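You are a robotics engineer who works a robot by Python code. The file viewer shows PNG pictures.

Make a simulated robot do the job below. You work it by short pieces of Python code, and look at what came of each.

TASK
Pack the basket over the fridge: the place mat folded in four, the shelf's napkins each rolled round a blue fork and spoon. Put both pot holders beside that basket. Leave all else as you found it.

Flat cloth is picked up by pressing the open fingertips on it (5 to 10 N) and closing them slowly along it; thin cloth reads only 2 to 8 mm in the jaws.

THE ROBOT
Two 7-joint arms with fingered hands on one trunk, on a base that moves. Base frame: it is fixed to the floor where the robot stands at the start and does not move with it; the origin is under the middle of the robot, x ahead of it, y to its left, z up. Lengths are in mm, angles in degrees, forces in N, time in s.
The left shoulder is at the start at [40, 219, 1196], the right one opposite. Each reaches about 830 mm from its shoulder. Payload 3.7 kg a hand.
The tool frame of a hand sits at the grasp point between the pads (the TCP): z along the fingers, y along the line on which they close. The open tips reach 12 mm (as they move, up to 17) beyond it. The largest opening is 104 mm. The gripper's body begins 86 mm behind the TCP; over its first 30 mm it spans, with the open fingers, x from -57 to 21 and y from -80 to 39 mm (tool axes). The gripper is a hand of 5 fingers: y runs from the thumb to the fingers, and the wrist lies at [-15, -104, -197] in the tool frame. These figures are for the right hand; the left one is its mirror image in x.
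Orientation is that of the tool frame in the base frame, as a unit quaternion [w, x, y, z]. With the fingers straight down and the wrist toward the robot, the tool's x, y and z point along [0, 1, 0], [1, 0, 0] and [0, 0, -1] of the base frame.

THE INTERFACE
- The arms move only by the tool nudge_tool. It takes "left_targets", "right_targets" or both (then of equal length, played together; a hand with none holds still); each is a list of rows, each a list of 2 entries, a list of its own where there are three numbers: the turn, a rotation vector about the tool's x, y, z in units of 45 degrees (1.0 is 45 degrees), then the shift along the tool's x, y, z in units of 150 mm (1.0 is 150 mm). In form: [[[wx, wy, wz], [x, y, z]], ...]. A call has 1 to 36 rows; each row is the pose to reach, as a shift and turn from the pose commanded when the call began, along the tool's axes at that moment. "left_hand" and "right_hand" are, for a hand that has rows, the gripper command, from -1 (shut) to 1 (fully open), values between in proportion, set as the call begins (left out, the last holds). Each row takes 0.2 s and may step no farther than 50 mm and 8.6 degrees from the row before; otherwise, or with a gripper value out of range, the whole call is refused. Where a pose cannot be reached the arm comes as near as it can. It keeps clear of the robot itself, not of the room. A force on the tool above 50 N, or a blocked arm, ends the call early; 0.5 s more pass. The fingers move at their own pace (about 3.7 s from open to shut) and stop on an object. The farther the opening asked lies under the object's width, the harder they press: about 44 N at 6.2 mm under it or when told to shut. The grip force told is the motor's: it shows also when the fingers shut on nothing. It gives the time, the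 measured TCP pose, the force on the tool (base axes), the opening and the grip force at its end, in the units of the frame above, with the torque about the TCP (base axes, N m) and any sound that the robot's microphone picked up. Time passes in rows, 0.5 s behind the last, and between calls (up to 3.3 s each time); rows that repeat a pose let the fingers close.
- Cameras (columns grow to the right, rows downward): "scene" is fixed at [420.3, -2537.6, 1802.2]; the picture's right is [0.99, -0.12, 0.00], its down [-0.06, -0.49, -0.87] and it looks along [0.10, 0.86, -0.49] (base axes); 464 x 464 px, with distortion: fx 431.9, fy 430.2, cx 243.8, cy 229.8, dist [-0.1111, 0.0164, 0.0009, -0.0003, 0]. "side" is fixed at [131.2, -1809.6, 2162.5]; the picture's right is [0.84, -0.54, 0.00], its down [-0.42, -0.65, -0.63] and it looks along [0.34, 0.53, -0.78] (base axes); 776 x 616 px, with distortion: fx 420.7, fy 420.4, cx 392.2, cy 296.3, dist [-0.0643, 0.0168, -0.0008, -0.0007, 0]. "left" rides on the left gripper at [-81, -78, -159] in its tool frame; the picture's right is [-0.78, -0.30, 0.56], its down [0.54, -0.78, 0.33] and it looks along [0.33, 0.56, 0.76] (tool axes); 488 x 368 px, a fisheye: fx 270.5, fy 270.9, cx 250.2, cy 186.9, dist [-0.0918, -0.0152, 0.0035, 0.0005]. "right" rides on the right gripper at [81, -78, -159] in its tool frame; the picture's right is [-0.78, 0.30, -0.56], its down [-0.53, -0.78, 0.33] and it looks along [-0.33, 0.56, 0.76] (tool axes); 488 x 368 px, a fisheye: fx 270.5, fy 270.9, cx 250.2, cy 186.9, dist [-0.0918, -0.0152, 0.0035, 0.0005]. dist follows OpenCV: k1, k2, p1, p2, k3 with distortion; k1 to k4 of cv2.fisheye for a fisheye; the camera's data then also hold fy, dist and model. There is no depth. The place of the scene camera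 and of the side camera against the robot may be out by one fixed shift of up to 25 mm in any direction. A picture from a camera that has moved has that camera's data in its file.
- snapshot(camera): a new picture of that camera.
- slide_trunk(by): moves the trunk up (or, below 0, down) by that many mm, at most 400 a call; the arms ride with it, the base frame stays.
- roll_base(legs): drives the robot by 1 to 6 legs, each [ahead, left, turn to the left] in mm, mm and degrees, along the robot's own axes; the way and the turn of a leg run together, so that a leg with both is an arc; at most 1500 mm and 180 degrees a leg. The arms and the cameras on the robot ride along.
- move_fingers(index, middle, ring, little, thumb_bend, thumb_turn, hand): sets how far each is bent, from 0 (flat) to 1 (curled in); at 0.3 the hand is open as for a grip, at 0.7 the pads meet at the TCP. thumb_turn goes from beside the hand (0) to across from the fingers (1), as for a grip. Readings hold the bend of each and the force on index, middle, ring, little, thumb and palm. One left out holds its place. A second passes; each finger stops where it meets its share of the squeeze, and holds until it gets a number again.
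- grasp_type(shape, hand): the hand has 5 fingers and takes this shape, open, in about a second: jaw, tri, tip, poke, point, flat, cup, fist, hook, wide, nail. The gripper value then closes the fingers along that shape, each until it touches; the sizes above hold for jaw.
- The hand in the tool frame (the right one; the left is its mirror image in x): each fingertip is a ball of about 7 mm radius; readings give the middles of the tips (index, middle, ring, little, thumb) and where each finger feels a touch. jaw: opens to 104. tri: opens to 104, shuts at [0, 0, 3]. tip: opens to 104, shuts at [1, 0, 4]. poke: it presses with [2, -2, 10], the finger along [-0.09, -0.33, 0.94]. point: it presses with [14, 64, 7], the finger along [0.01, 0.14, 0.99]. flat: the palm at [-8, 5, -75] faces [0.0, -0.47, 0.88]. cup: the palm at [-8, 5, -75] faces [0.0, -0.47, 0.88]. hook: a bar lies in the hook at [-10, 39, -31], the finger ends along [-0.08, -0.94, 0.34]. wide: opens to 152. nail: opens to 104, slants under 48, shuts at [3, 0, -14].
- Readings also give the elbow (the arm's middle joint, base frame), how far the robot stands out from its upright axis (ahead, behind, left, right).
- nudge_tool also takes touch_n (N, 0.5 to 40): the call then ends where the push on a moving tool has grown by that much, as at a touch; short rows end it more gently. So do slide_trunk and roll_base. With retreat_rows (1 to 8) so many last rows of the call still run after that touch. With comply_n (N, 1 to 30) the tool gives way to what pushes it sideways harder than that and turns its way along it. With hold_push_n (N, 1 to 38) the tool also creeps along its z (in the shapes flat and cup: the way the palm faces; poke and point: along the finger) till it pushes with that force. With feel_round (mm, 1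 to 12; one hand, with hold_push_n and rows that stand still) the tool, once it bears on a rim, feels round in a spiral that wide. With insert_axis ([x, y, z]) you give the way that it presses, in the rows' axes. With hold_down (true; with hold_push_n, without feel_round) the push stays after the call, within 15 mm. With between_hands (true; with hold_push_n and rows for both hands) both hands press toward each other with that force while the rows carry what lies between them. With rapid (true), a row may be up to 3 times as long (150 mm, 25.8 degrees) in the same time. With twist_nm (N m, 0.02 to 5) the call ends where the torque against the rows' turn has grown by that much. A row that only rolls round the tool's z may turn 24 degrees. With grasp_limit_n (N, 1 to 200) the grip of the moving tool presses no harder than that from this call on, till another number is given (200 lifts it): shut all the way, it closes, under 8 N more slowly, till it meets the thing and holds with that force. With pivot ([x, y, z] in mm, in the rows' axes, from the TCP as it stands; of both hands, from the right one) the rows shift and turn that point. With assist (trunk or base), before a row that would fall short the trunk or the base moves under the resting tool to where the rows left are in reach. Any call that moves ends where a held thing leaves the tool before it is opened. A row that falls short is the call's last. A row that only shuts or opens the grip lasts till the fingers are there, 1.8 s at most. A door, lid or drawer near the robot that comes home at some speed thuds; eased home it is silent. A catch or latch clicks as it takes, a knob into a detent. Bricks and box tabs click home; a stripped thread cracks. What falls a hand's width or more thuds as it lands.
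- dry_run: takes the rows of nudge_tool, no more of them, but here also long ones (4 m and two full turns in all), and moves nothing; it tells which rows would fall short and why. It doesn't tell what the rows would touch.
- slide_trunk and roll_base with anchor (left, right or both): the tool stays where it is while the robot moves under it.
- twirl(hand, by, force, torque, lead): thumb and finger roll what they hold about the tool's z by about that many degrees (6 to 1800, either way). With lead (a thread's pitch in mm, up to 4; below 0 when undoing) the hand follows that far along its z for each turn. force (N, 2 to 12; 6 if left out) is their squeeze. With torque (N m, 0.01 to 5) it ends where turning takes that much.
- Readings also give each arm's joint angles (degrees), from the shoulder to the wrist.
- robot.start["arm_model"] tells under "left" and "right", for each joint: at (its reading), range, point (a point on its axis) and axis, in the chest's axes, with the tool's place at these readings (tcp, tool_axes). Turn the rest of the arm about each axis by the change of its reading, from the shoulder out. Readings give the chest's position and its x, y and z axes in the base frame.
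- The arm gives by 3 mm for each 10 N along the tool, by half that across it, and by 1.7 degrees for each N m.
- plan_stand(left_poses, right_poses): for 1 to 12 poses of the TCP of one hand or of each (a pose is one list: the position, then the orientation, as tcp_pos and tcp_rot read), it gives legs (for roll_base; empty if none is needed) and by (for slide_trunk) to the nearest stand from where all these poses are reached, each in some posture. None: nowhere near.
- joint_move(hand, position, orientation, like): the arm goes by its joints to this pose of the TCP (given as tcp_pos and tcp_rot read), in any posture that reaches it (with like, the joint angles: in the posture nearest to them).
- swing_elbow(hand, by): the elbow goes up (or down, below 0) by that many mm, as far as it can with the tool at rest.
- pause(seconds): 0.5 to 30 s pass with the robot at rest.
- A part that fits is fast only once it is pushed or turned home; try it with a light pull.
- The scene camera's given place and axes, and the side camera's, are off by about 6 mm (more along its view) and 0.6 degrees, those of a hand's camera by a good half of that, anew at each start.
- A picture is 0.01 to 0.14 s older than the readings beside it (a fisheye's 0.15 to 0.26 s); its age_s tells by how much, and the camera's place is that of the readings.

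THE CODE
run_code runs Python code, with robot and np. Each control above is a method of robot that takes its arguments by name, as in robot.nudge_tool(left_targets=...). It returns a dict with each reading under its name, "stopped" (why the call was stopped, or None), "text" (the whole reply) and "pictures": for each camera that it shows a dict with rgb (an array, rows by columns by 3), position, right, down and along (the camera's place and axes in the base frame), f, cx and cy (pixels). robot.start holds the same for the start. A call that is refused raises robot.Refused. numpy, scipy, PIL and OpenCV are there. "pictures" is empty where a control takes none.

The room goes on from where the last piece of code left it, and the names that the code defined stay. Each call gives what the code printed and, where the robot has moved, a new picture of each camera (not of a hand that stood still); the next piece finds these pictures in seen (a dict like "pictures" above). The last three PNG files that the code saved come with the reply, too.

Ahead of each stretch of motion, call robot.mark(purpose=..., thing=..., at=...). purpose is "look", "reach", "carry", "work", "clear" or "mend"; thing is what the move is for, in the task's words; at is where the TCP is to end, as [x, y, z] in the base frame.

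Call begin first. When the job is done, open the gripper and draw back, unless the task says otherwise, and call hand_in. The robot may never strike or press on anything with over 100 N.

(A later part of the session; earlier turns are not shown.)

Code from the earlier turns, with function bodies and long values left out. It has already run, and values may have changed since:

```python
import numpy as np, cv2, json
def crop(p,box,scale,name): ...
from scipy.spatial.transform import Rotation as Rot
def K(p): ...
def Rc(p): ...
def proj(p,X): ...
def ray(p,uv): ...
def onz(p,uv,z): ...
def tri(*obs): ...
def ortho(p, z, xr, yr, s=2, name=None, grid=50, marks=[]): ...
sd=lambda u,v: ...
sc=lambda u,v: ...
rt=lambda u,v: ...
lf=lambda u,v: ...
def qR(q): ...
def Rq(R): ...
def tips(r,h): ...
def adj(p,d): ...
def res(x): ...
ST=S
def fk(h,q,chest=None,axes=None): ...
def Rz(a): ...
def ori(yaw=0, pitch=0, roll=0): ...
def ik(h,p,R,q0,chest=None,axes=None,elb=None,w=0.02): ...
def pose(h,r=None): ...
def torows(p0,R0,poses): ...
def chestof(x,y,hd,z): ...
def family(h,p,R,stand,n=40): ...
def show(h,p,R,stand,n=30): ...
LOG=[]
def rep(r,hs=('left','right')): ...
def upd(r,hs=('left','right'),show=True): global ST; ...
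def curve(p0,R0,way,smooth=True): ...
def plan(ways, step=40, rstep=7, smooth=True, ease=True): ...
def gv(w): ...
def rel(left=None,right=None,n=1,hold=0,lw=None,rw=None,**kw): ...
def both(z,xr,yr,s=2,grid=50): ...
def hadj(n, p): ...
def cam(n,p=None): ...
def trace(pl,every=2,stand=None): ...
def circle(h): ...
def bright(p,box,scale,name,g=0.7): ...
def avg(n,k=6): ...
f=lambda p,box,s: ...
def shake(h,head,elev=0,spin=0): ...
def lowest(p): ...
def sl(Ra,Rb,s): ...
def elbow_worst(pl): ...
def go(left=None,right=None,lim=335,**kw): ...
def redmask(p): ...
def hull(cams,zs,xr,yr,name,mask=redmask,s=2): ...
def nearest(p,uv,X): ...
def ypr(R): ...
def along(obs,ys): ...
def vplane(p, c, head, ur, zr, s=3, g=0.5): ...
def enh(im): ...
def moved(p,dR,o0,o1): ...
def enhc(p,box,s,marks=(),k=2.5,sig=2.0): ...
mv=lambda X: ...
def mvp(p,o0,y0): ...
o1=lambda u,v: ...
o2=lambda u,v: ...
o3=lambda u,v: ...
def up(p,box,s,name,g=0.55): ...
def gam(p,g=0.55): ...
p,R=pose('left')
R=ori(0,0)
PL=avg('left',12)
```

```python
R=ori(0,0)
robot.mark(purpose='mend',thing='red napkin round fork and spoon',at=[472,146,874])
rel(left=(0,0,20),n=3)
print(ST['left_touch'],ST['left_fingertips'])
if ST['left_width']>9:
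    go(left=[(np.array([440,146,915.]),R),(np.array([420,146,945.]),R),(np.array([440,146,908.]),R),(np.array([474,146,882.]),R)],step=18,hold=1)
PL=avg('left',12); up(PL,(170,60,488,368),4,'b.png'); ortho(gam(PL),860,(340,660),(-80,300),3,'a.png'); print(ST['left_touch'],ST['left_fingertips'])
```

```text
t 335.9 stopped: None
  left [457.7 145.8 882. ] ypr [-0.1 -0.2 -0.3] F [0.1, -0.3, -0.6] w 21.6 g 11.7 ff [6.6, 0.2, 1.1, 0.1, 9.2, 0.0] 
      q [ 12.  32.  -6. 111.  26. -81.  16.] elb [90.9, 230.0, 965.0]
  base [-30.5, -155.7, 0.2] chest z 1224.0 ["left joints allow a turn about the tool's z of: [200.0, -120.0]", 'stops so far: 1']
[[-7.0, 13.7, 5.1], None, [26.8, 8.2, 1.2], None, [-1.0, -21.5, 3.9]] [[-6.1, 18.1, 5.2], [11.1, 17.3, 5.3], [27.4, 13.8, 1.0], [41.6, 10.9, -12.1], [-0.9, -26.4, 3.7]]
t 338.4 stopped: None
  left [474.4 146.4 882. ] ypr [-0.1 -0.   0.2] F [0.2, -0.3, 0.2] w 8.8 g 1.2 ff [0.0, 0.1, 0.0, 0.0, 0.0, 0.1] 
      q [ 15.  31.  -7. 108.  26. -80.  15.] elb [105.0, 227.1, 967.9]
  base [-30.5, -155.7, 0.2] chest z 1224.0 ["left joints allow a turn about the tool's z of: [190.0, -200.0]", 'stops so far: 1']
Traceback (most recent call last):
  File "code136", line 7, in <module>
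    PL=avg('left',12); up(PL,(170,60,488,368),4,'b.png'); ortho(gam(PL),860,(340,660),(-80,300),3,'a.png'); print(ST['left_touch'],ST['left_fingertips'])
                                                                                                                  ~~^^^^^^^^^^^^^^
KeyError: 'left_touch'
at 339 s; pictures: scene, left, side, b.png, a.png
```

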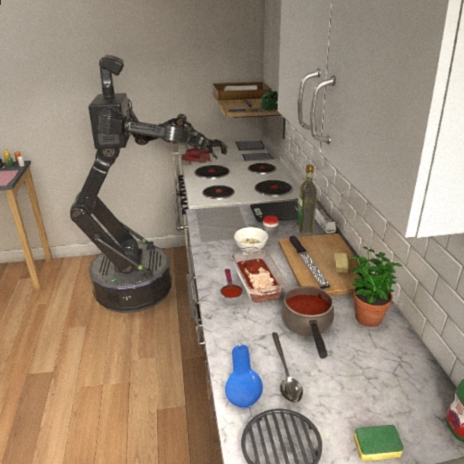

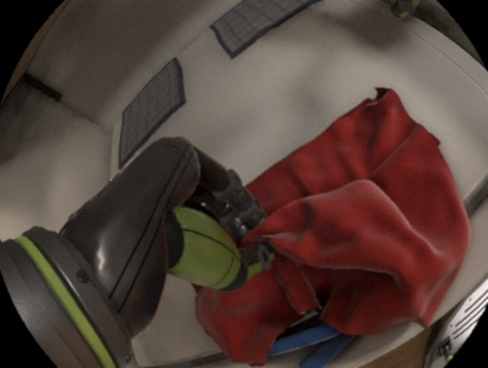

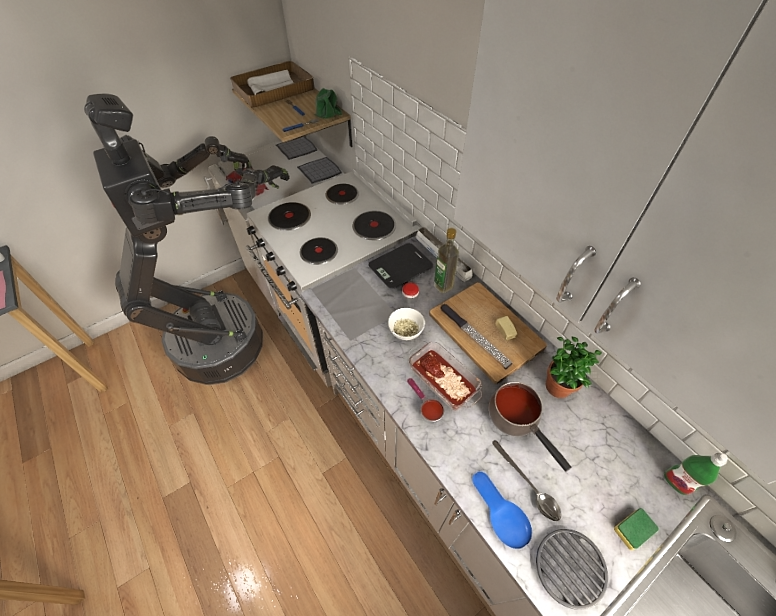

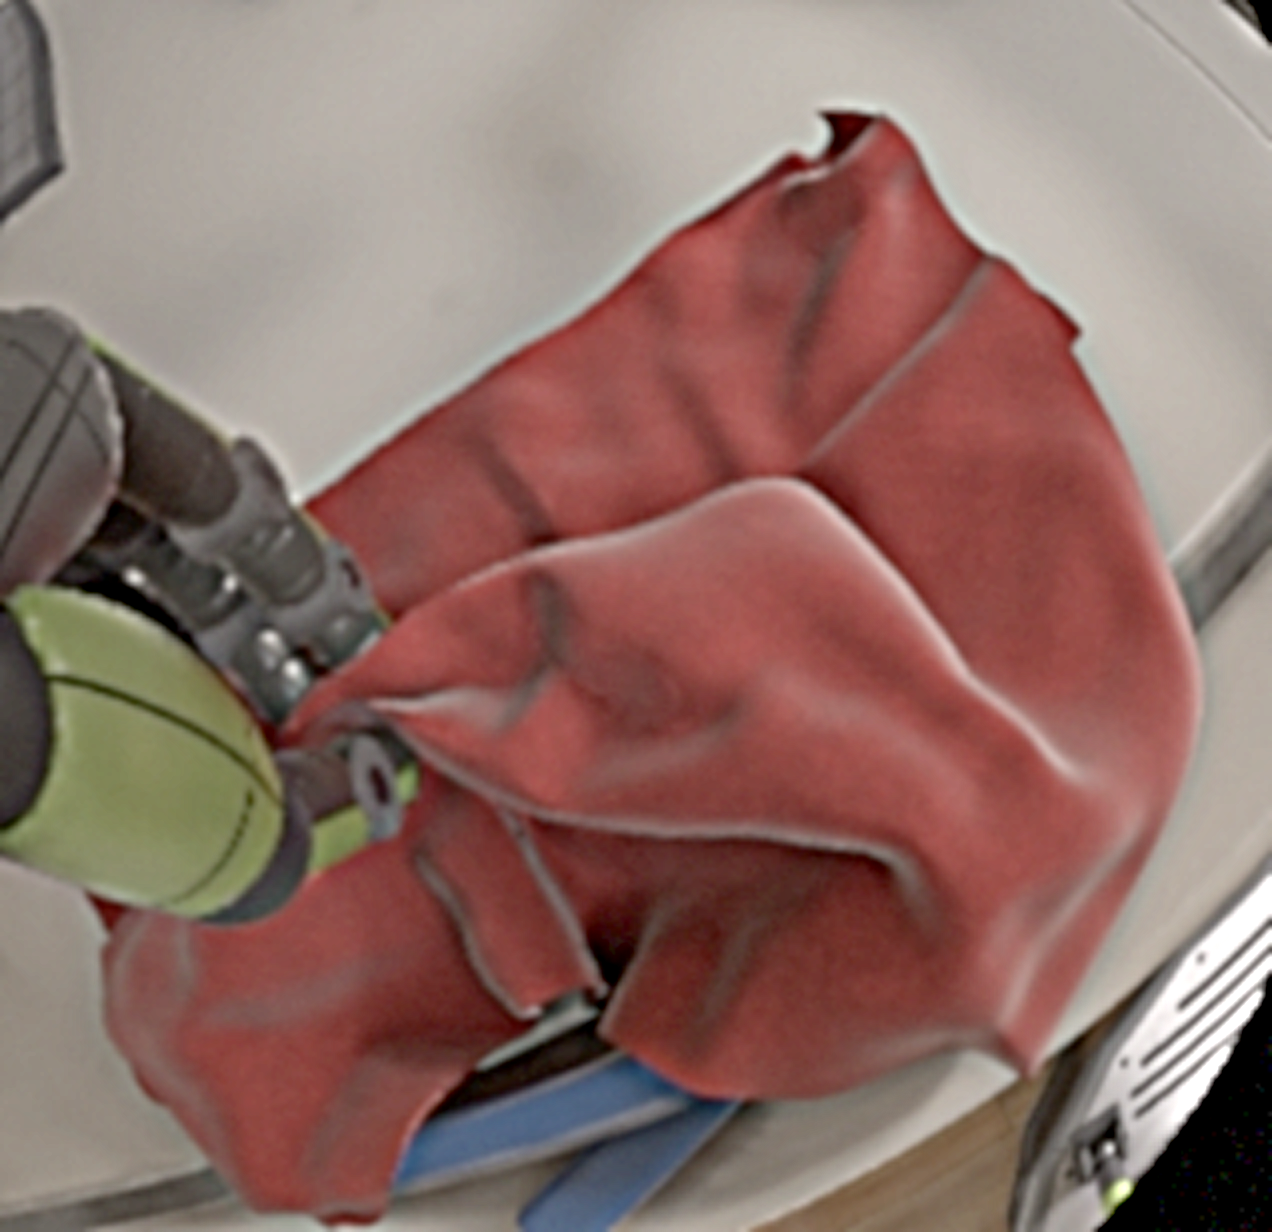

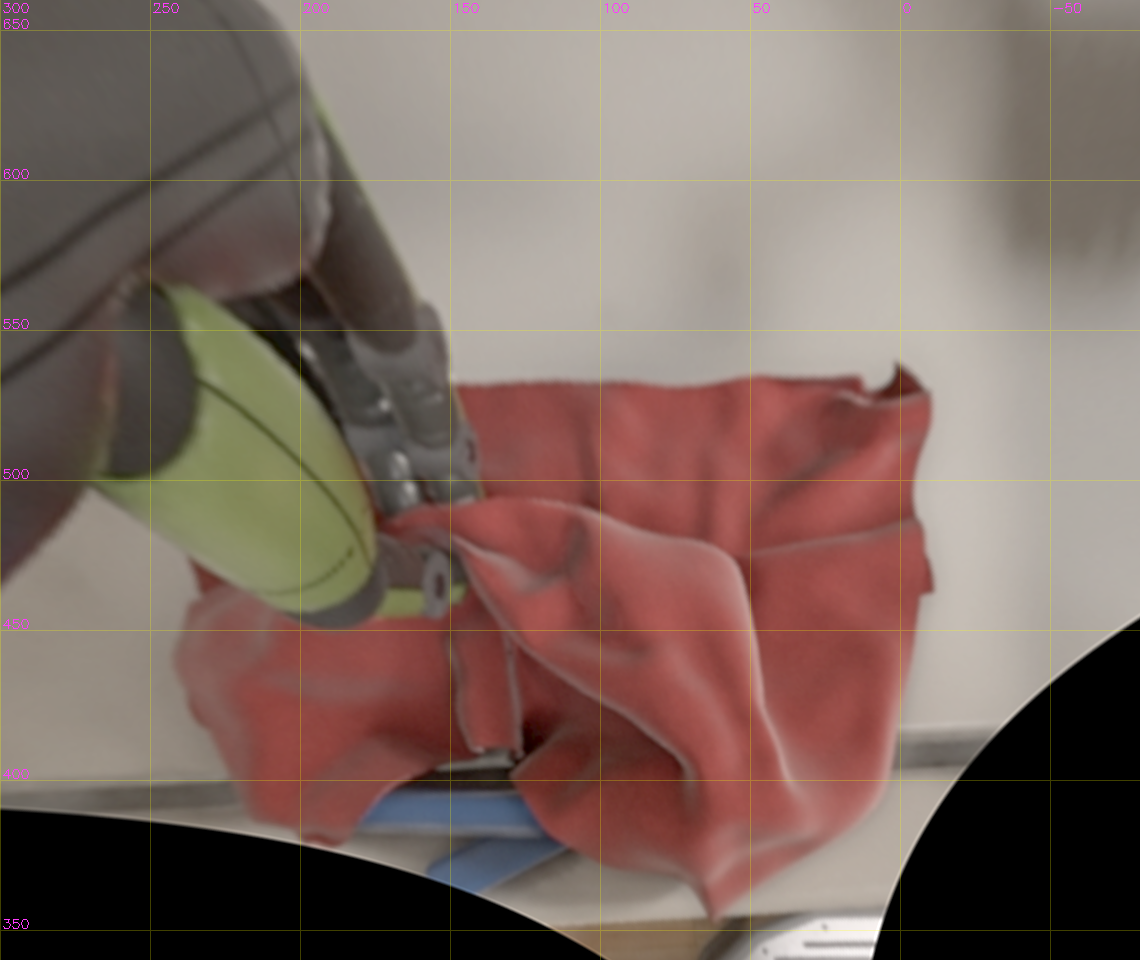

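```python
print([l for l in ST['text'].split('\n') if 'sound' in l.lower() or 'thud' in l.lower()])
q=np.array(ST['left_joint angles']); print('shoulder',fk('left',q)[2][1])
robot.mark(purpose='mend',thing='red napkin',at=[480,190,985])
rel(left=(4,0,0),n=3,lw=40,grasp_limit_n=200)
p,R=pose('left')
go(left=[(p+[0,4,30],R),(np.array([485,190,985.]),ori(0,3))],step=30)
PL=avg('left',12); ortho(gam(PL),856,(320,660),(-80,320),3,'a.png'); up(PL,(170,60,488,368),4,'b.png')
```

```text
[]
shoulder [  14.9   65.7 1224.3]
t 339.8 stopped: None
  left [478.1 146.5 882.5] ypr [-0.1 -0.   0.2] F [-0.3, -0.4, 0.0] w 39.6 g 0.1 ff [0.0, 0.0, 0.0, 0.0, 0.1, 0.0] 
      q [ 16.  31.  -8. 107.  26. -80.  15.] elb [107.9, 226.0, 967.9]
  base [-30.5, -155.7, 0.2] chest z 1224.0 ["left joints allow a turn about the tool's z of: [190.0, -200.0]", 'stops so far: 1']
t 341.4 stopped: None
  left [484.9 190.1 985. ] ypr [0.  3.1 0. ] F [-0.3, -0.4, 0.1] w 39.8 g 0.0 ff [0.0, 0.1, 0.0, 0.0, 0.0, 0.0] 
      q [ 25.  38.  -1. 110.  36. -90.  13.] elb [136.9, 257.2, 1003.9]
  base [-30.5, -155.7, 0.2] chest z 1224.0 ["left joints allow a turn about the tool's z of: [190.0, -210.0]", 'stops so far: 1']
at 341 s; pictures: scene, left, side, a.png, b.png
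```

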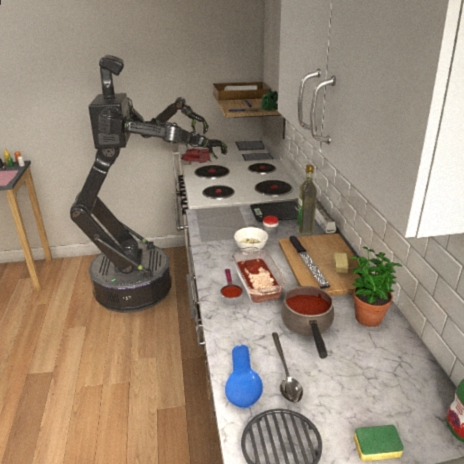

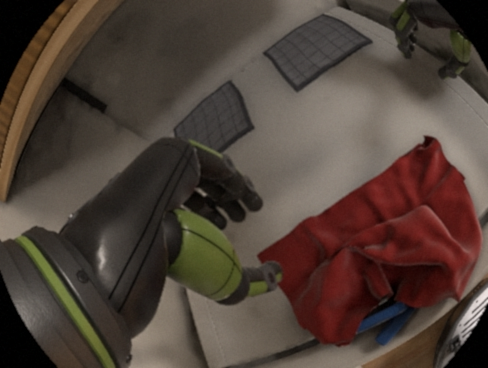

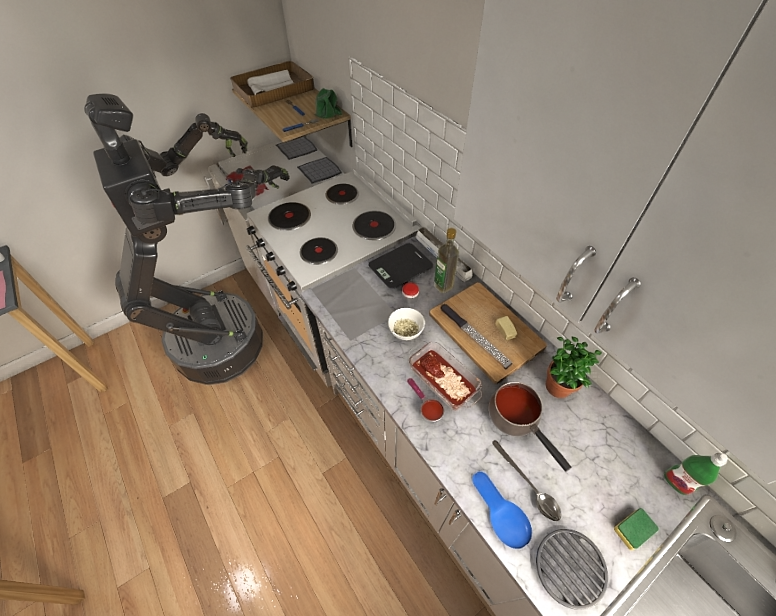

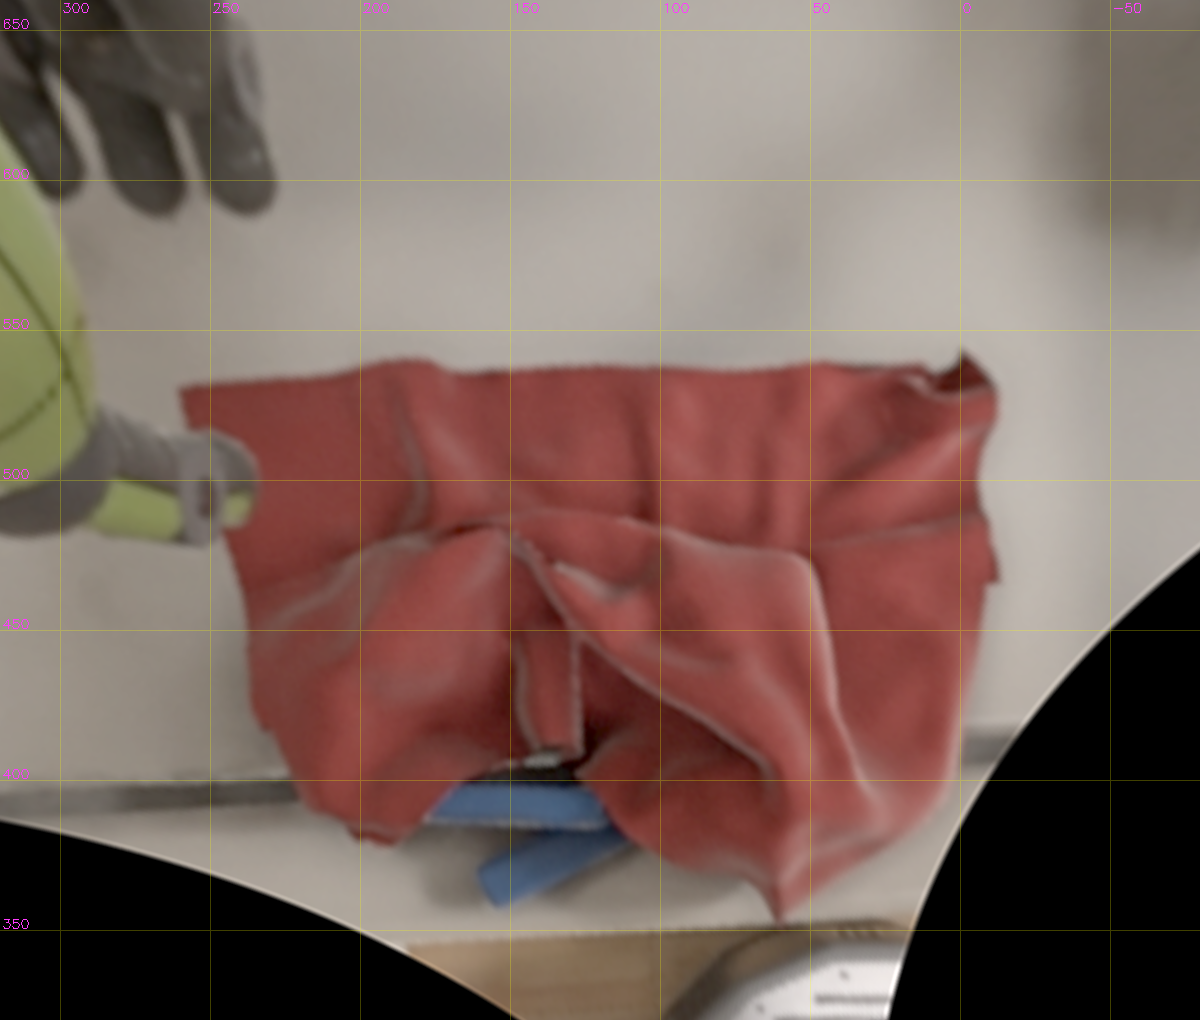

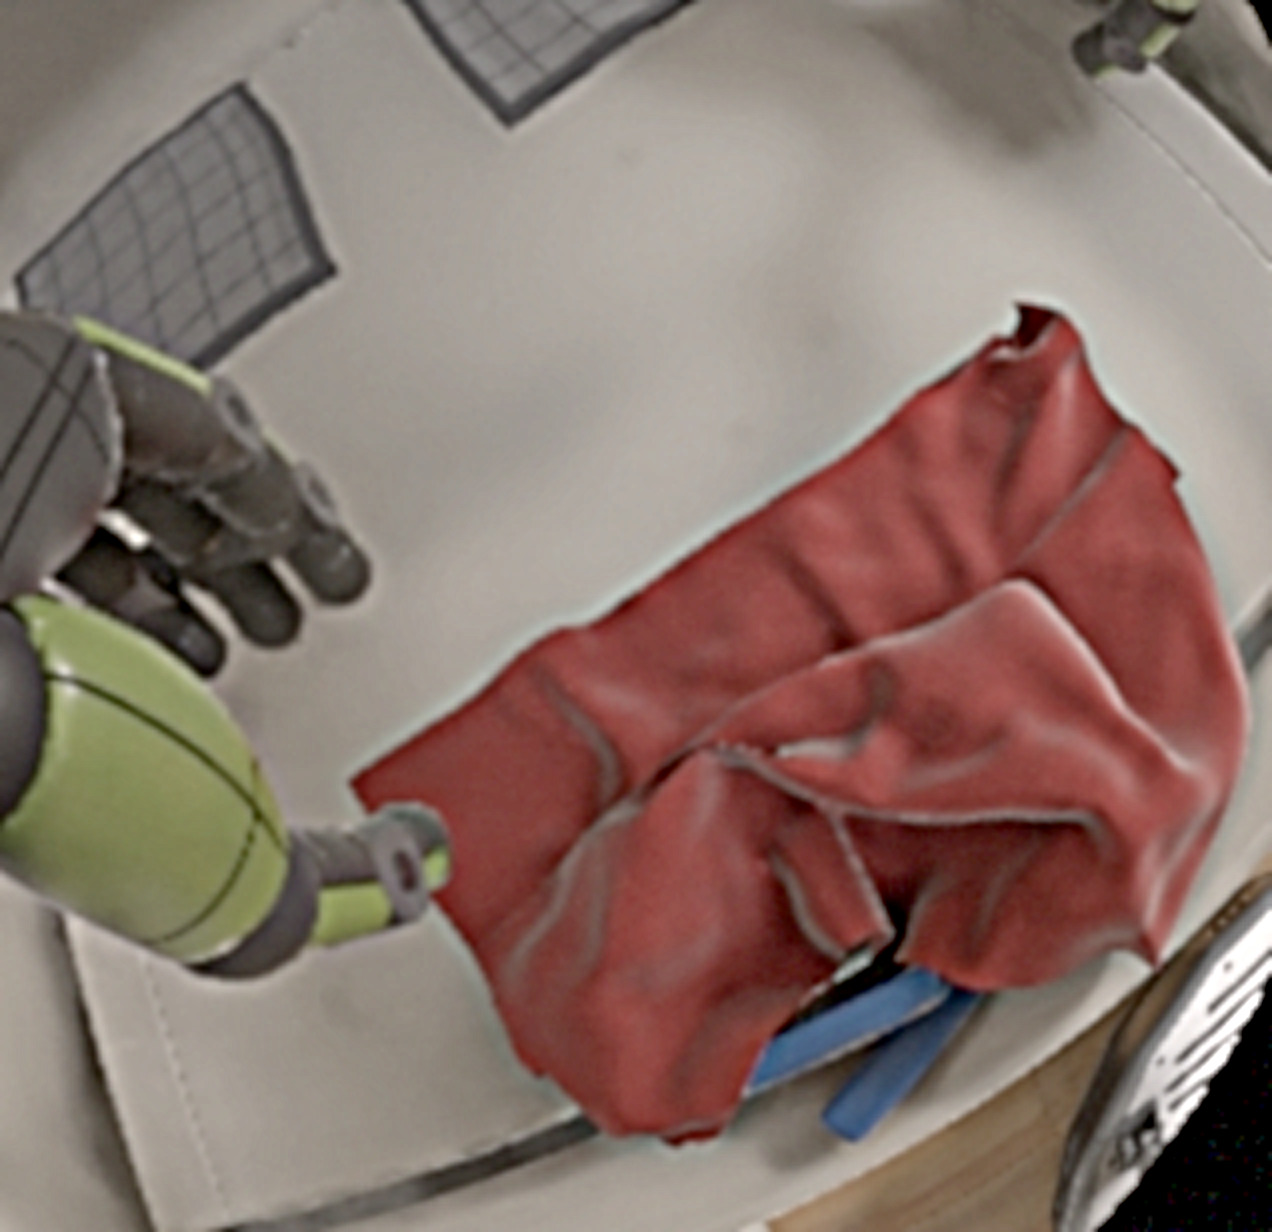

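```python
def jpath(h,q1,n=10):
    q0=np.array(ST[h+'_joint angles']); pts=np.array([[0,0,12],[0,41,-116],[-50,20,-40],[0,-60,-90],[81 if h=='right' else -81,-78,-159]],float)
    for s in np.linspace(0,1,n+1):
        a,b,P=fk(h,q0+(q1-q0)*s); X=a+pts@b.T
        print(round(s,1),'tcp',a.round(),'lo',X[:,2].min().round(),'hi',X[np.argmax(X[:,2])].round(),'cam',X[4].round(),'E',P[3].round(),'W',P[5].round())
tgt=np.array([470,-15,965.]); Rt=ori(12,5)
q1,e,P=ik('right',tgt,Rt,np.array([35,15,-25,95,30,-75,10.])); print(q1.round(),e,P[3].round())
jpath('right',q1)
for r in LOG:
    if 'left_tcp_pos' in r and r['left_tcp_pos'][0]>640 and r['time_s']<84 or ('right_tcp_pos' in r and r['right_tcp_pos'][0]>640 and r['time_s']<84): print(r['time_s'],np.round(r['left_tcp_pos']),ypr(pose('left',r)[1]),r['left_grasp_force'],np.round(r['right_tcp_pos']),ypr(pose('right',r)[1]),r['right_grasp_force'],r['robot x, y, heading'],r['chest position'][2])
```

```text
[ 41. -16. -48.  87.  -5. -92.  39.] 0.011872604673351087 [ 224. -273. 1007.]
0.0 tcp [579. -57. 919.] lo 908.0 hi [ 573.  -63. 1041.] cam [ 423.  -51. 1034.] E [ 324. -406. 1162.] W [ 434. -154. 1058.]
0.1 tcp [497.  38. 934.] lo 925.0 hi [ 406.  -25. 1094.] cam [ 406.  -25. 1094.] E [ 321. -392. 1143.] W [ 416. -126. 1062.]
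0.2 tcp [ 433.  109. 1002.] lo 965.0 hi [ 416.  -25. 1142.] cam [ 416.  -25. 1142.] E [ 316. -378. 1124.] W [ 399. -101. 1070.]
0.3 tcp [ 405.  141. 1098.] lo 1036.0 hi [ 442.  -40. 1159.] cam [ 442.  -40. 1159.] E [ 309. -364. 1106.] W [ 384.  -81. 1080.]
0.4 tcp [ 420.  132. 1186.] lo 1078.0 hi [ 419.  140. 1195.] cam [ 464.  -53. 1142.] E [ 301. -350. 1089.] W [ 371.  -65. 1091.]
0.5 tcp [ 467.   93. 1237.] lo 1105.0 hi [ 471.   96. 1247.] cam [ 468.  -51. 1105.] E [ 291. -337. 1073.] W [ 361.  -53. 1104.]
0.6 tcp [ 523.   42. 1234.] lo 1070.0 hi [ 463.   70. 1244.] cam [ 449.  -32. 1070.] E [ 280. -323. 1057.] W [ 354.  -46. 1117.]
0.7 tcp [ 563.   -1. 1184.] lo 1055.0 hi [ 517.   15. 1230.] cam [ 416.   -3. 1055.] E [ 268. -310. 1043.] W [ 350.  -42. 1129.]
0.8 tcp [ 569.  -25. 1104.] lo 1065.0 hi [ 490.   41. 1171.] cam [ 385.   24. 1065.] E [ 254. -298. 1029.] W [ 349.  -43. 1140.]
0.9 tcp [ 536.  -27. 1024.] lo 1014.0 hi [ 506.   12. 1136.] cam [ 366.   42. 1091.] E [ 239. -285. 1017.] W [ 351.  -47. 1148.]
1.0 tcp [470. -15. 965.] lo 953.0 hi [ 364.   45. 1117.] cam [ 364.   45. 1117.] E [ 224. -273. 1007.] W [ 354.  -55. 1152.]
4.2 [670. 309. 900.] [ 3. -0. -0.] 0.0 [684. -38. 901.] [ 3.  0. -0.] 0.1 [0.1, -0.4, -0.0] 1194.6
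6.7 [668. 311. 863.] [ 3.  0. -0.] 0.1 [684. -40. 863.] [ 3.  0. -0.] 0.0 [0.1, -0.4, -0.0] 1194.6
8.0 [668. 311. 863.] [ 3.  1. -0.] 0.0 [684. -40. 862.] [3. 0. 0.] 0.1 [0.1, -0.4, -0.0] 1194.8
13.0 [668. 310. 864.] [ 3.  0. -0.] 43.7 [684. -38. 863.] [3. 0. 0.] 44.1 [0.1, -0.4, -0.0] 1194.8
13.5 [668. 309. 864.] [ 3.  1. -0.] 44.1 [684. -38. 863.] [3. 0. 0.] 44.1 [0.1, -0.4, -0.0] 1193.9
62.8 [ 789.  335. 1406.] [ 3. 55. -0.] 44.1 [ 511. -220. 1011.] [10. 10.  0.] 0.0 [60.6, -81.8, -0.1] 1196.0
64.2 [ 789.  334. 1406.] [ 3. 55. -0.] 44.2 [ 511. -220. 1011.] [10. 10.  0.] 0.0 [60.6, -81.8, -0.1] 1195.9
66.8 [ 736.  338. 1284.] [ 3. 42.  0.] 43.8 [ 511. -220. 1011.] [10. 10.  0.] 0.0 [60.6, -81.8, -0.1] 1196.0
67.8 [ 736.  338. 1285.] [ 3. 42.  0.] 44.1 [ 511. -220. 1010.] [10. 10.  0.] 0.0 [60.6, -81.8, -0.1] 1196.3
69.3 [ 703.  335. 1240.] [ 7. 30.  0.] 43.7 [ 511. -220. 1011.] [10. 10.  0.] 0.1 [60.6, -81.8, -0.1] 1196.2
70.6 [ 699.  336. 1246.] [ 7. 27. -0.] 0.0 [ 511. -220. 1011.] [10. 10.  0.] 0.1 [60.6, -81.8, -0.1] 1196.2
72.3 [ 675.  321. 1306.] [ 8. 26. -0.] 0.1 [ 511. -220. 1010.] [10. 10.  0.] 0.1 [60.6, -81.8, -0.1] 1196.2
74.9 [ 770.  115. 1364.] [ 0. 35.  0.] 0.1 [ 511. -220. 1010.] [10. 10.  0.] 0.1 [60.6, -81.8, -0.1] 1196.1
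76.7 [ 678.   74. 1244.] [ 3. -0.  0.] 0.0 [ 511. -221. 1010.] [10. 10.  0.] 0.1 [60.6, -81.8, -0.1] 1196.4
77.6 [ 676.   74. 1215.] [ 3. -0. -0.] 0.0 [ 511. -221. 1010.] [10. 10.  0.] 0.0 [60.6, -81.8, -0.1] 1196.4
79.0 [ 676.   75. 1204.] [ 3. -0. -0.] 0.1 [ 511. -221. 1010.] [10. 10.  0.] 0.0 [60.6, -81.8, -0.1] 1196.4
at 341 s; pictures: none, as the robot has not moved
```

```python
tgt=np.array([515,-15,945.]); Rt=ori(32,14)
q1,e,P=ik('right',tgt,Rt,np.array([80,9,-107,77,16,-39,87.])); print(q1.round(),e,P[3].round())
jpath('right',q1)
```

```text
[  87.    4. -108.   84.   36.  -47.   78.] 0.007352404470508218 [ 332. -378. 1204.]
0.0 tcp [579. -57. 919.] lo 908.0 hi [ 573.  -63. 1041.] cam [ 423.  -51. 1034.] E [ 324. -406. 1162.] W [ 434. -154. 1058.]
0.1 tcp [527. -12. 916.] lo 906.0 hi [ 436.  -45. 1084.] cam [ 436.  -45. 1084.] E [ 325. -403. 1166.] W [ 431. -149. 1063.]
0.2 tcp [488.  30. 942.] lo 918.0 hi [ 469.  -57. 1115.] cam [ 469.  -57. 1115.] E [ 327. -400. 1170.] W [ 427. -144. 1069.]
0.3 tcp [472.  60. 984.] lo 941.0 hi [ 504.  -81. 1115.] cam [ 504.  -81. 1115.] E [ 327. -398. 1174.] W [ 424. -139. 1075.]
0.4 tcp [ 480.   75. 1026.] lo 962.0 hi [ 523. -106. 1084.] cam [ 523. -106. 1084.] E [ 328. -395. 1179.] W [ 420. -134. 1080.]
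0.5 tcp [ 504.   74. 1052.] lo 979.0 hi [ 472.  -27. 1076.] cam [ 513. -120. 1041.] E [ 329. -392. 1183.] W [ 417. -129. 1086.]
0.6 tcp [ 532.   62. 1058.] lo 1005.0 hi [ 470.   71. 1080.] cam [ 476. -117. 1005.] E [ 330. -389. 1187.] W [ 413. -124. 1091.]
0.7 tcp [ 553.   43. 1043.] lo 994.0 hi [ 513.   55. 1096.] cam [426. -96. 994.] E [ 330. -386. 1191.] W [ 409. -120. 1096.]
0.8 tcp [ 558.   22. 1013.] lo 1007.0 hi [ 460.   42. 1085.] cam [ 383.  -64. 1010.] E [ 331. -383. 1196.] W [ 405. -115. 1101.]
0.9 tcp [545.   3. 978.] lo 968.0 hi [ 498.   25. 1090.] cam [ 365.  -31. 1045.] E [ 331. -380. 1200.] W [ 401. -111. 1106.]
1.0 tcp [515. -15. 945.] lo 933.0 hi [ 375.   -7. 1080.] cam [ 375.   -7. 1080.] E [ 332. -378. 1204.] W [ 396. -107. 1111.]
at 341 s; pictures: none, as the robot has not moved
```

```python
def quat(R):
    x,y,z,w=Rot.from_matrix(R).as_quat(); return [float(w),float(x),float(y),float(z)]
robot.mark(purpose='reach',thing='red napkin far corners',at=list(tgt))
upd(robot.joint_move(hand='right',position=list(map(float,tgt)),orientation=quat(Rt),like=list(map(float,q1))),('right',))
```

```text
t 346.3 stopped: None
  right [515.  -15.5 944.8] ypr [31.9 14.   0.1] F [0.3, -0.2, 0.4] w 35.1 g 0.0 ff [0.1, 0.0, 0.0, 0.0, 0.0, 0.0] 
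      q [  84.    6. -104.   85.   34.  -49.   75.] elb [329.1, -385.0, 1187.9]
  base [-30.5, -155.7, 0.2] chest z 1223.9 ['stops so far: 1']
at 346 s; pictures: scene, right, side
```

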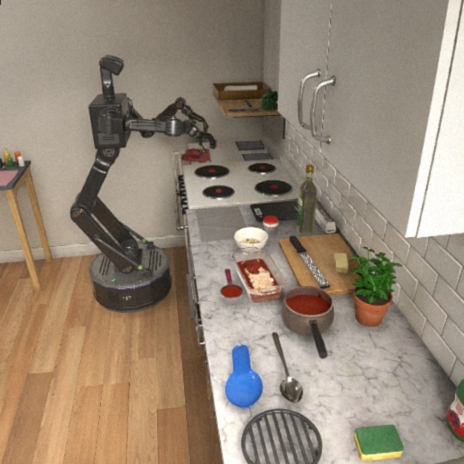

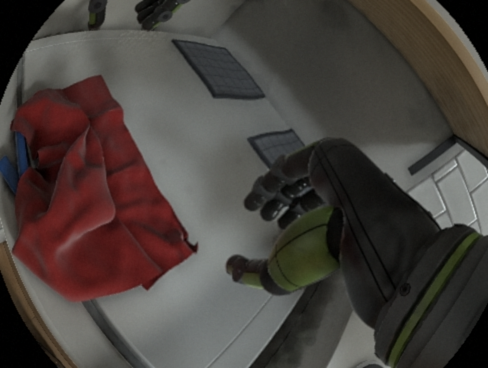

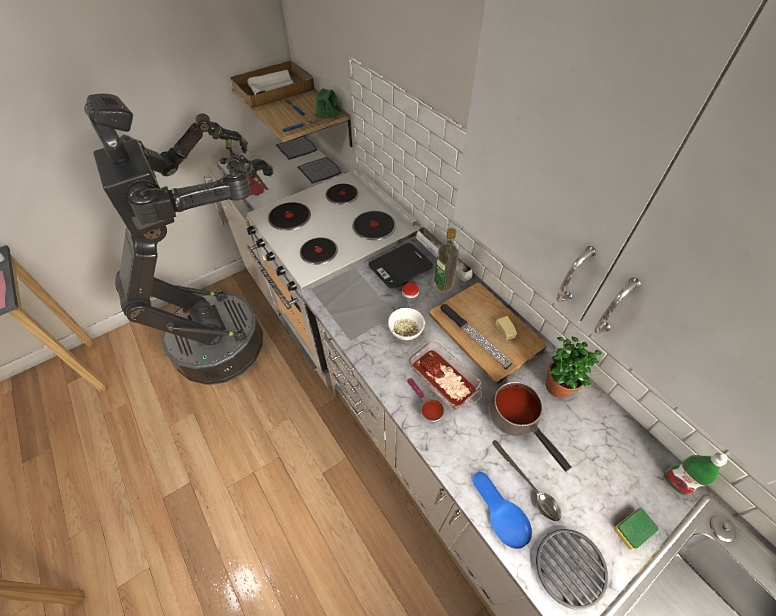

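```python
upd(robot.roll_base(legs=[[50,0,0]],anchor='both'))
L=[(np.array([508,232,884.]),ori(-2,0))]; Rr=[(np.array([512,14,884.]),ori(12,0))]
pl=go(left=L,right=Rr,dry=True,step=30); trace(pl,9)
go(left=L,right=Rr,step=30,lw=30,rw=30)
PL=avg('left',6); PR=avg('right',6)
ortho(gam(PL),852,(420,600),(150,320),4,'a.png',marks=tips(ST,'left')); ortho(gam(PR),852,(420,600),(-70,100),4,'b.png',marks=tips(ST,'right'));
```

```text
t 347.8 stopped: None
  left [486.1 189.5 984.9] ypr [0.  3.2 0. ] F [0.0, -0.2, 0.1] w 39.8 g 0.1 ff [0.0, 0.0, 0.1, 0.1, 0.0, 0.1] 
      q [ 15.  39.   6. 121.  38. -93.  15.] elb [147.0, 266.0, 992.9]
  right [515.8 -15.5 944.9] ypr [32.1 14.   0. ] F [0.3, 0.0, -0.4] w 35.1 g 0.1 ff [0.1, 0.0, 0.0, 0.0, 0.1, 0.0] 
      q [  84.    7. -104.   96.   29.  -58.   81.] elb [378.2, -393.0, 1185.1]
  base [26.0, -151.0, -0.3] chest z 1224.4 ['stops so far: 1']
5 rows: every row is in reach
l [489. 195. 972.] [ 14.  39.   6. 119.  37. -90.  13.] 0.0 E [145. 266. 990.] W [ 375.  210. 1164.]
l [508. 232. 884.] [ 10.  37.   5. 103.  38. -76.   2.] 0.0 E [129. 260. 980.] W [ 404.  251. 1081.]
r [515. -12. 937.] [  83.    5. -104.   94.   31.  -59.   82.] 0.0 E [ 381. -381. 1181.] W [ 398.  -97. 1108.]
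r [512.  14. 884.] [  77.   -9. -102.   73.   42.  -69.   84.] 0.0 E [ 367. -304. 1151.] W [ 413.  -22. 1081.]
t 349.4 stopped: None
  left [507.  231.9 884.2] ypr [-1.9  0.3  0. ] F [-0.2, -0.3, 0.2] w 29.3 g 0.1 ff [0.1, 0.0, 0.0, 0.0, 0.0, 0.0] 
      q [ 10.  38.   5. 104.  38. -76.   3.] elb [124.2, 259.1, 979.9]
  right [511.2  13.9 884.1] ypr [12.   0.1  0.1] F [0.0, -0.2, -0.1] w 28.3 g 0.1 ff [0.0, 0.0, 0.0, 0.1, 0.0, 0.0] 
      q [ 72.  -8. -96.  74.  37. -73.  80.] elb [360.0, -310.6, 1129.1]
  base [25.5, -151.1, -0.3] chest z 1223.8 ["left joints allow a turn about the tool's z of: [170.0, -150.0]", "right joints allow a turn about the tool's z of: [40.0, -100.0]", 'stops so far: 1']
at 349 s; pictures: scene, right, left, side, a.png, b.png
```

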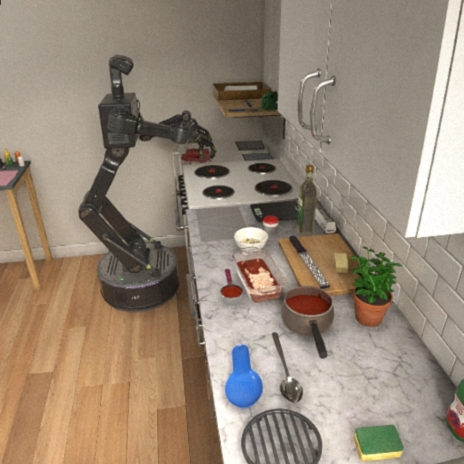

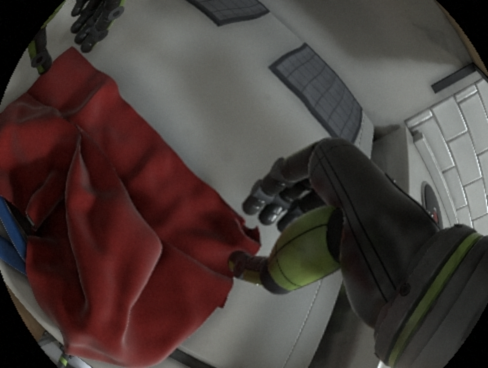

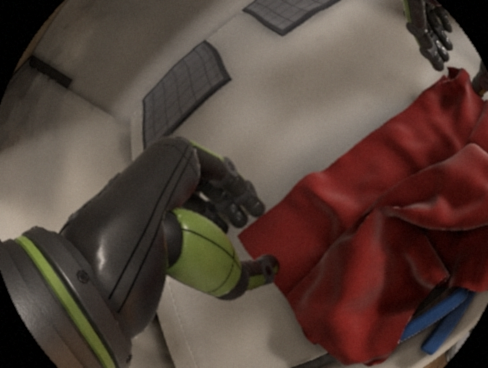

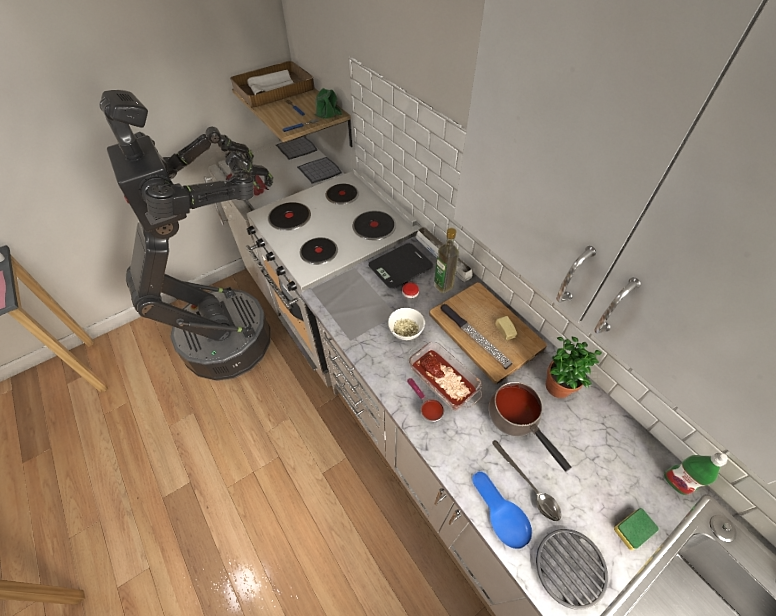

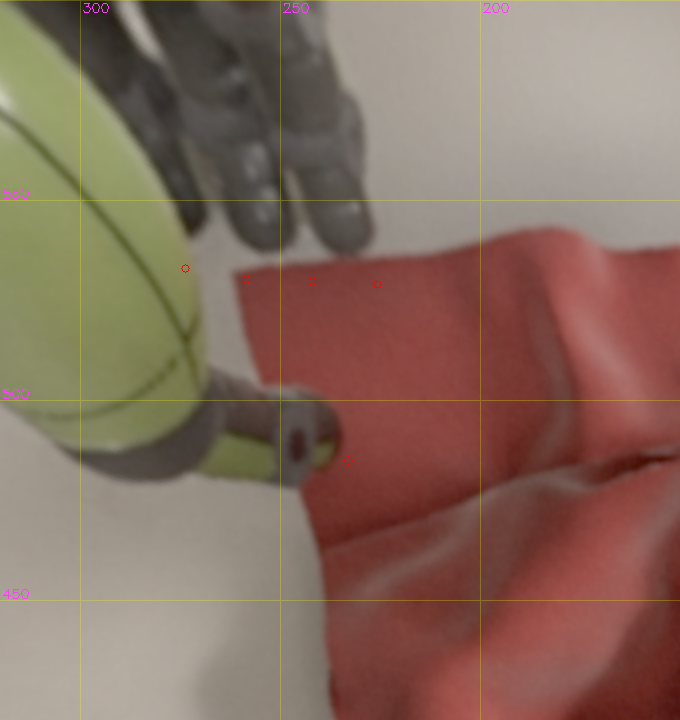

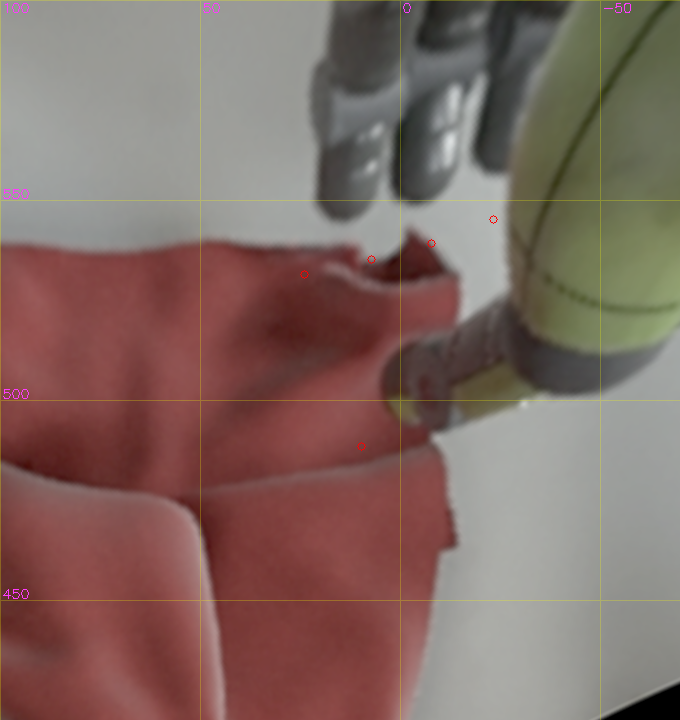

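```python
robot.mark(purpose='reach',thing='red napkin far corners',at=[506,232,862])
rel(left=(-1,0,-25),right=(6,0,-25),n=4,touch_n=3)
rel(left=(0,0,0),right=(0,0,0),hold=1,hold_push_n=7)
rel(left=(0,0,0),right=(0,0,0),hold=7,hold_push_n=7,lw=0,rw=0)
```

```text
t 351.2 stopped: stopped in row 4 (right hand): the force on the tool changed by as much as was asked; the commanded pose now lies on the row's line, as far along as the tool got
  left [506.  232.  862.8] ypr [-2.1  0.  -0.2] F [-0.1, -0.4, 0.4] w 29.4 g 0.0 ff [0.1, 0.0, 0.0, 0.0, 0.0, 0.1] 
      q [  8.  36.   4. 102.  37. -73.   2.] elb [118.9, 254.1, 975.9]
  right [516.6  15.  863.4] ypr [12.   0.1  0.2] F [0.0, 0.0, 1.2] w 28.6 g 0.1 ff [0.1, 0.0, 0.0, 0.0, 0.0, 0.0] 
      q [ 68.  -8. -93.  70.  33. -71.  77.] elb [350.0, -307.1, 1106.0]
  base [25.5, -151.0, -0.3] chest z 1224.6 ["left joints allow a turn about the tool's z of: [170.0, -210.0]", "right joints allow a turn about the tool's z of: [30.0, -100.0]", 'stops so far: 1', "stopped in row 4 (right hand): the force on the tool changed by as much as was asked; the commanded pose now lies on the row's line, as far along as the tool got"]
t 352.1 stopped: None
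  left [506.8 232.5 861.1] ypr [-2.1  0.2  0. ] F [-0.4, -0.3, 5.8] w 30.5 g 0.0 ff [0.0, 0.0, 0.0, 0.1, 1.9, 0.1] 
      q [  8.  36.   4. 101.  37. -72.   1.] elb [120.1, 253.0, 976.0]
  right [516.4  14.6 863.2] ypr [12.   0.1  0.2] F [-0.6, -0.3, 6.3] w 29.3 g 0.1 ff [0.9, 0.1, 0.0, 0.1, 0.2, 0.0] 
      q [ 68.  -9. -93.  70.  33. -71.  77.] elb [350.0, -307.1, 1106.0]
  base [24.8, -158.1, 0.0] chest z 1224.5 ["left joints allow a turn about the tool's z of: [170.0, -210.0]", "right joints allow a turn about the tool's z of: [30.0, -100.0]", 'stops so far: 1']
t 355.6 stopped: None
  left [507.3 232.1 860.1] ypr [-1.9  0.4 -0.1] F [1.0, -1.1, 6.9] w 0.0 g 43.9 ff [0.0, 0.0, 0.0, 0.0, 0.1, 0.0] 
      q [  8.  36.   4. 101.  37. -72.   1.] elb [119.1, 253.2, 975.9]
  right [516.7  14.6 862.8] ypr [12.   0.4  0.2] F [0.1, 0.2, 7.5] w 0.0 g 44.2 ff [0.5, 6.8, 0.0, 0.0, 0.0, 0.0] 
      q [ 67.  -9. -93.  70.  32. -71.  77.] elb [349.8, -307.2, 1105.0]
  base [24.9, -158.1, 0.0] chest z 1224.4 ["left joints allow a turn about the tool's z of: [170.0, -210.0]", "right joints allow a turn about the tool's z of: [30.0, -100.0]", 'stops so far: 1']
at 356 s; pictures: scene, right, left, side
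```

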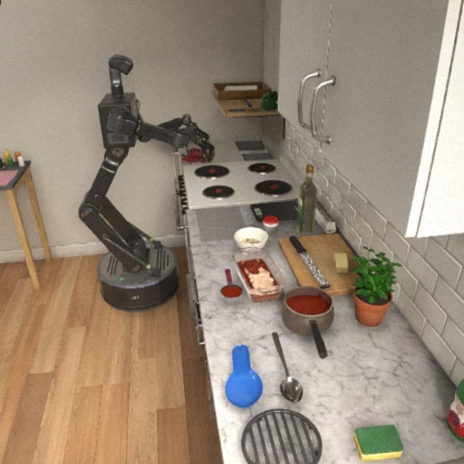

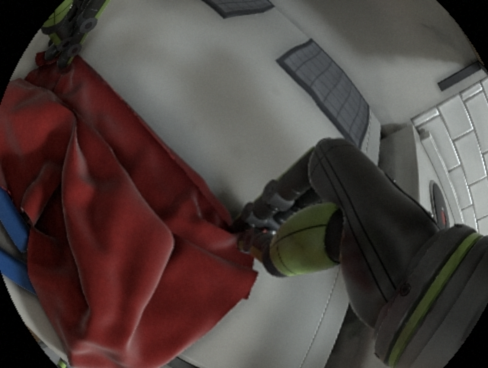

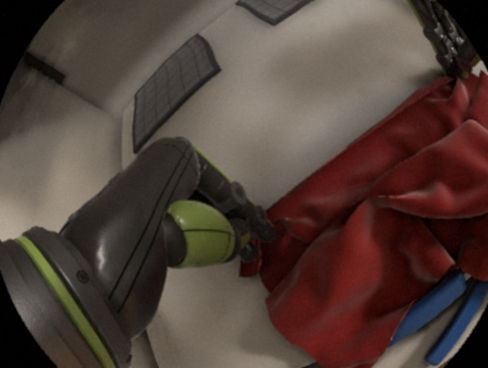

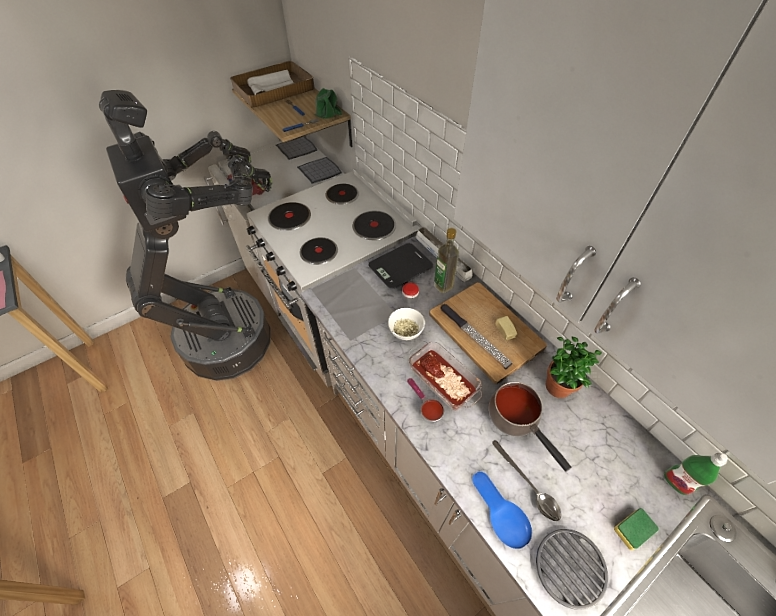

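```python
way=[(545,885,226,8),(560,980,208,22),(505,1135,188,30)]
L=[(np.array([x-4,y,z],float),ori(-4,p)) for x,z,y,p in way]; Rr=[(np.array([x+5,y-220,z],float),ori(12,p)) for x,z,y,p in way]
pl=go(left=L,right=Rr,dry=True,step=28); trace(pl,5); print(elbow_worst(pl))
robot.mark(purpose='mend',thing='red napkin',at=[501,188,1135])
go(left=L,right=Rr,step=28,hold=1)
PL=avg('left',8); PR=avg('right',8)
bright(PL,(200,40,488,368),3.5,'a.png',0.6); bright(PR,(0,30,300,368),3.5,'b.png',0.6)
```

```text
13 rows: every row is in reach
l [519. 231. 866.] [ 10.  36.   4. 100.  37. -70.   0.] 0.0 E [125. 252. 975.] W [ 407.  251. 1058.]
l [556. 208. 980.] [ 12.  35.   9. 111.  37. -65.   2.] 0.0 E [134. 248. 974.] W [ 387.  235. 1124.]
l [ 522.  191. 1102.] [ 18.  39.  14. 126.  41. -79.  10.] 0.0 E [ 157.  270. 1001.] W [ 338.  219. 1227.]
l [ 501.  188. 1135.] [ 20.  41.  17. 130.  44. -83.  13.] 0.0 E [ 161.  279. 1011.] W [ 313.  216. 1254.]
r [528.  12. 868.] [ 68.  -8. -94.  69.  31. -70.  77.] 0.0 E [ 350. -307. 1107.] W [ 421.  -26. 1060.]
r [565. -12. 980.] [ 76.   0. -93.  87.  17. -76.  86.] 0.0 E [ 370. -353. 1147.] W [ 401.  -62. 1124.]
r [ 531.  -29. 1102.] [ 86.   4. -86. 103.  22. -89.  84.] 0.0 E [ 379. -373. 1203.] W [ 352.  -82. 1226.]
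r [ 510.  -32. 1135.] [ 88.   4. -83. 108.  23. -95.  85.] 0.0 E [ 380. -373. 1219.] W [ 328.  -86. 1254.]
283.22966166978676
t 359.8 stopped: None
  left [ 501.5  187.9 1131.1] ypr [-4.1 29.4 -0.1] F [0.0, -0.5, 0.2] w 0.0 g 2.8 ff [0.0, 0.1, 0.0, 0.0, 0.0, 0.0] 
      q [ 20.  42.  17. 130.  44. -84.  13.] elb [159.9, 279.1, 1012.1]
  right [ 511.   -31.2 1132.3] ypr [12.3 29.7 -0.3] F [0.3, 0.1, -0.4] w 0.0 g 43.8 ff [0.0, 0.0, 0.0, 0.0, 0.0, 0.1] 
      q [ 86.   3. -82. 108.  22. -96.  83.] elb [381.0, -372.1, 1208.9]
  base [24.9, -158.1, 0.0] chest z 1224.8 ["left joints allow a turn about the tool's z of: [210.0, -50.0]", "right joints allow a turn about the tool's z of: [100.0, -210.0]", 'stops so far: 1']
at 360 s; pictures: scene, right, left, side, a.png, b.png
```

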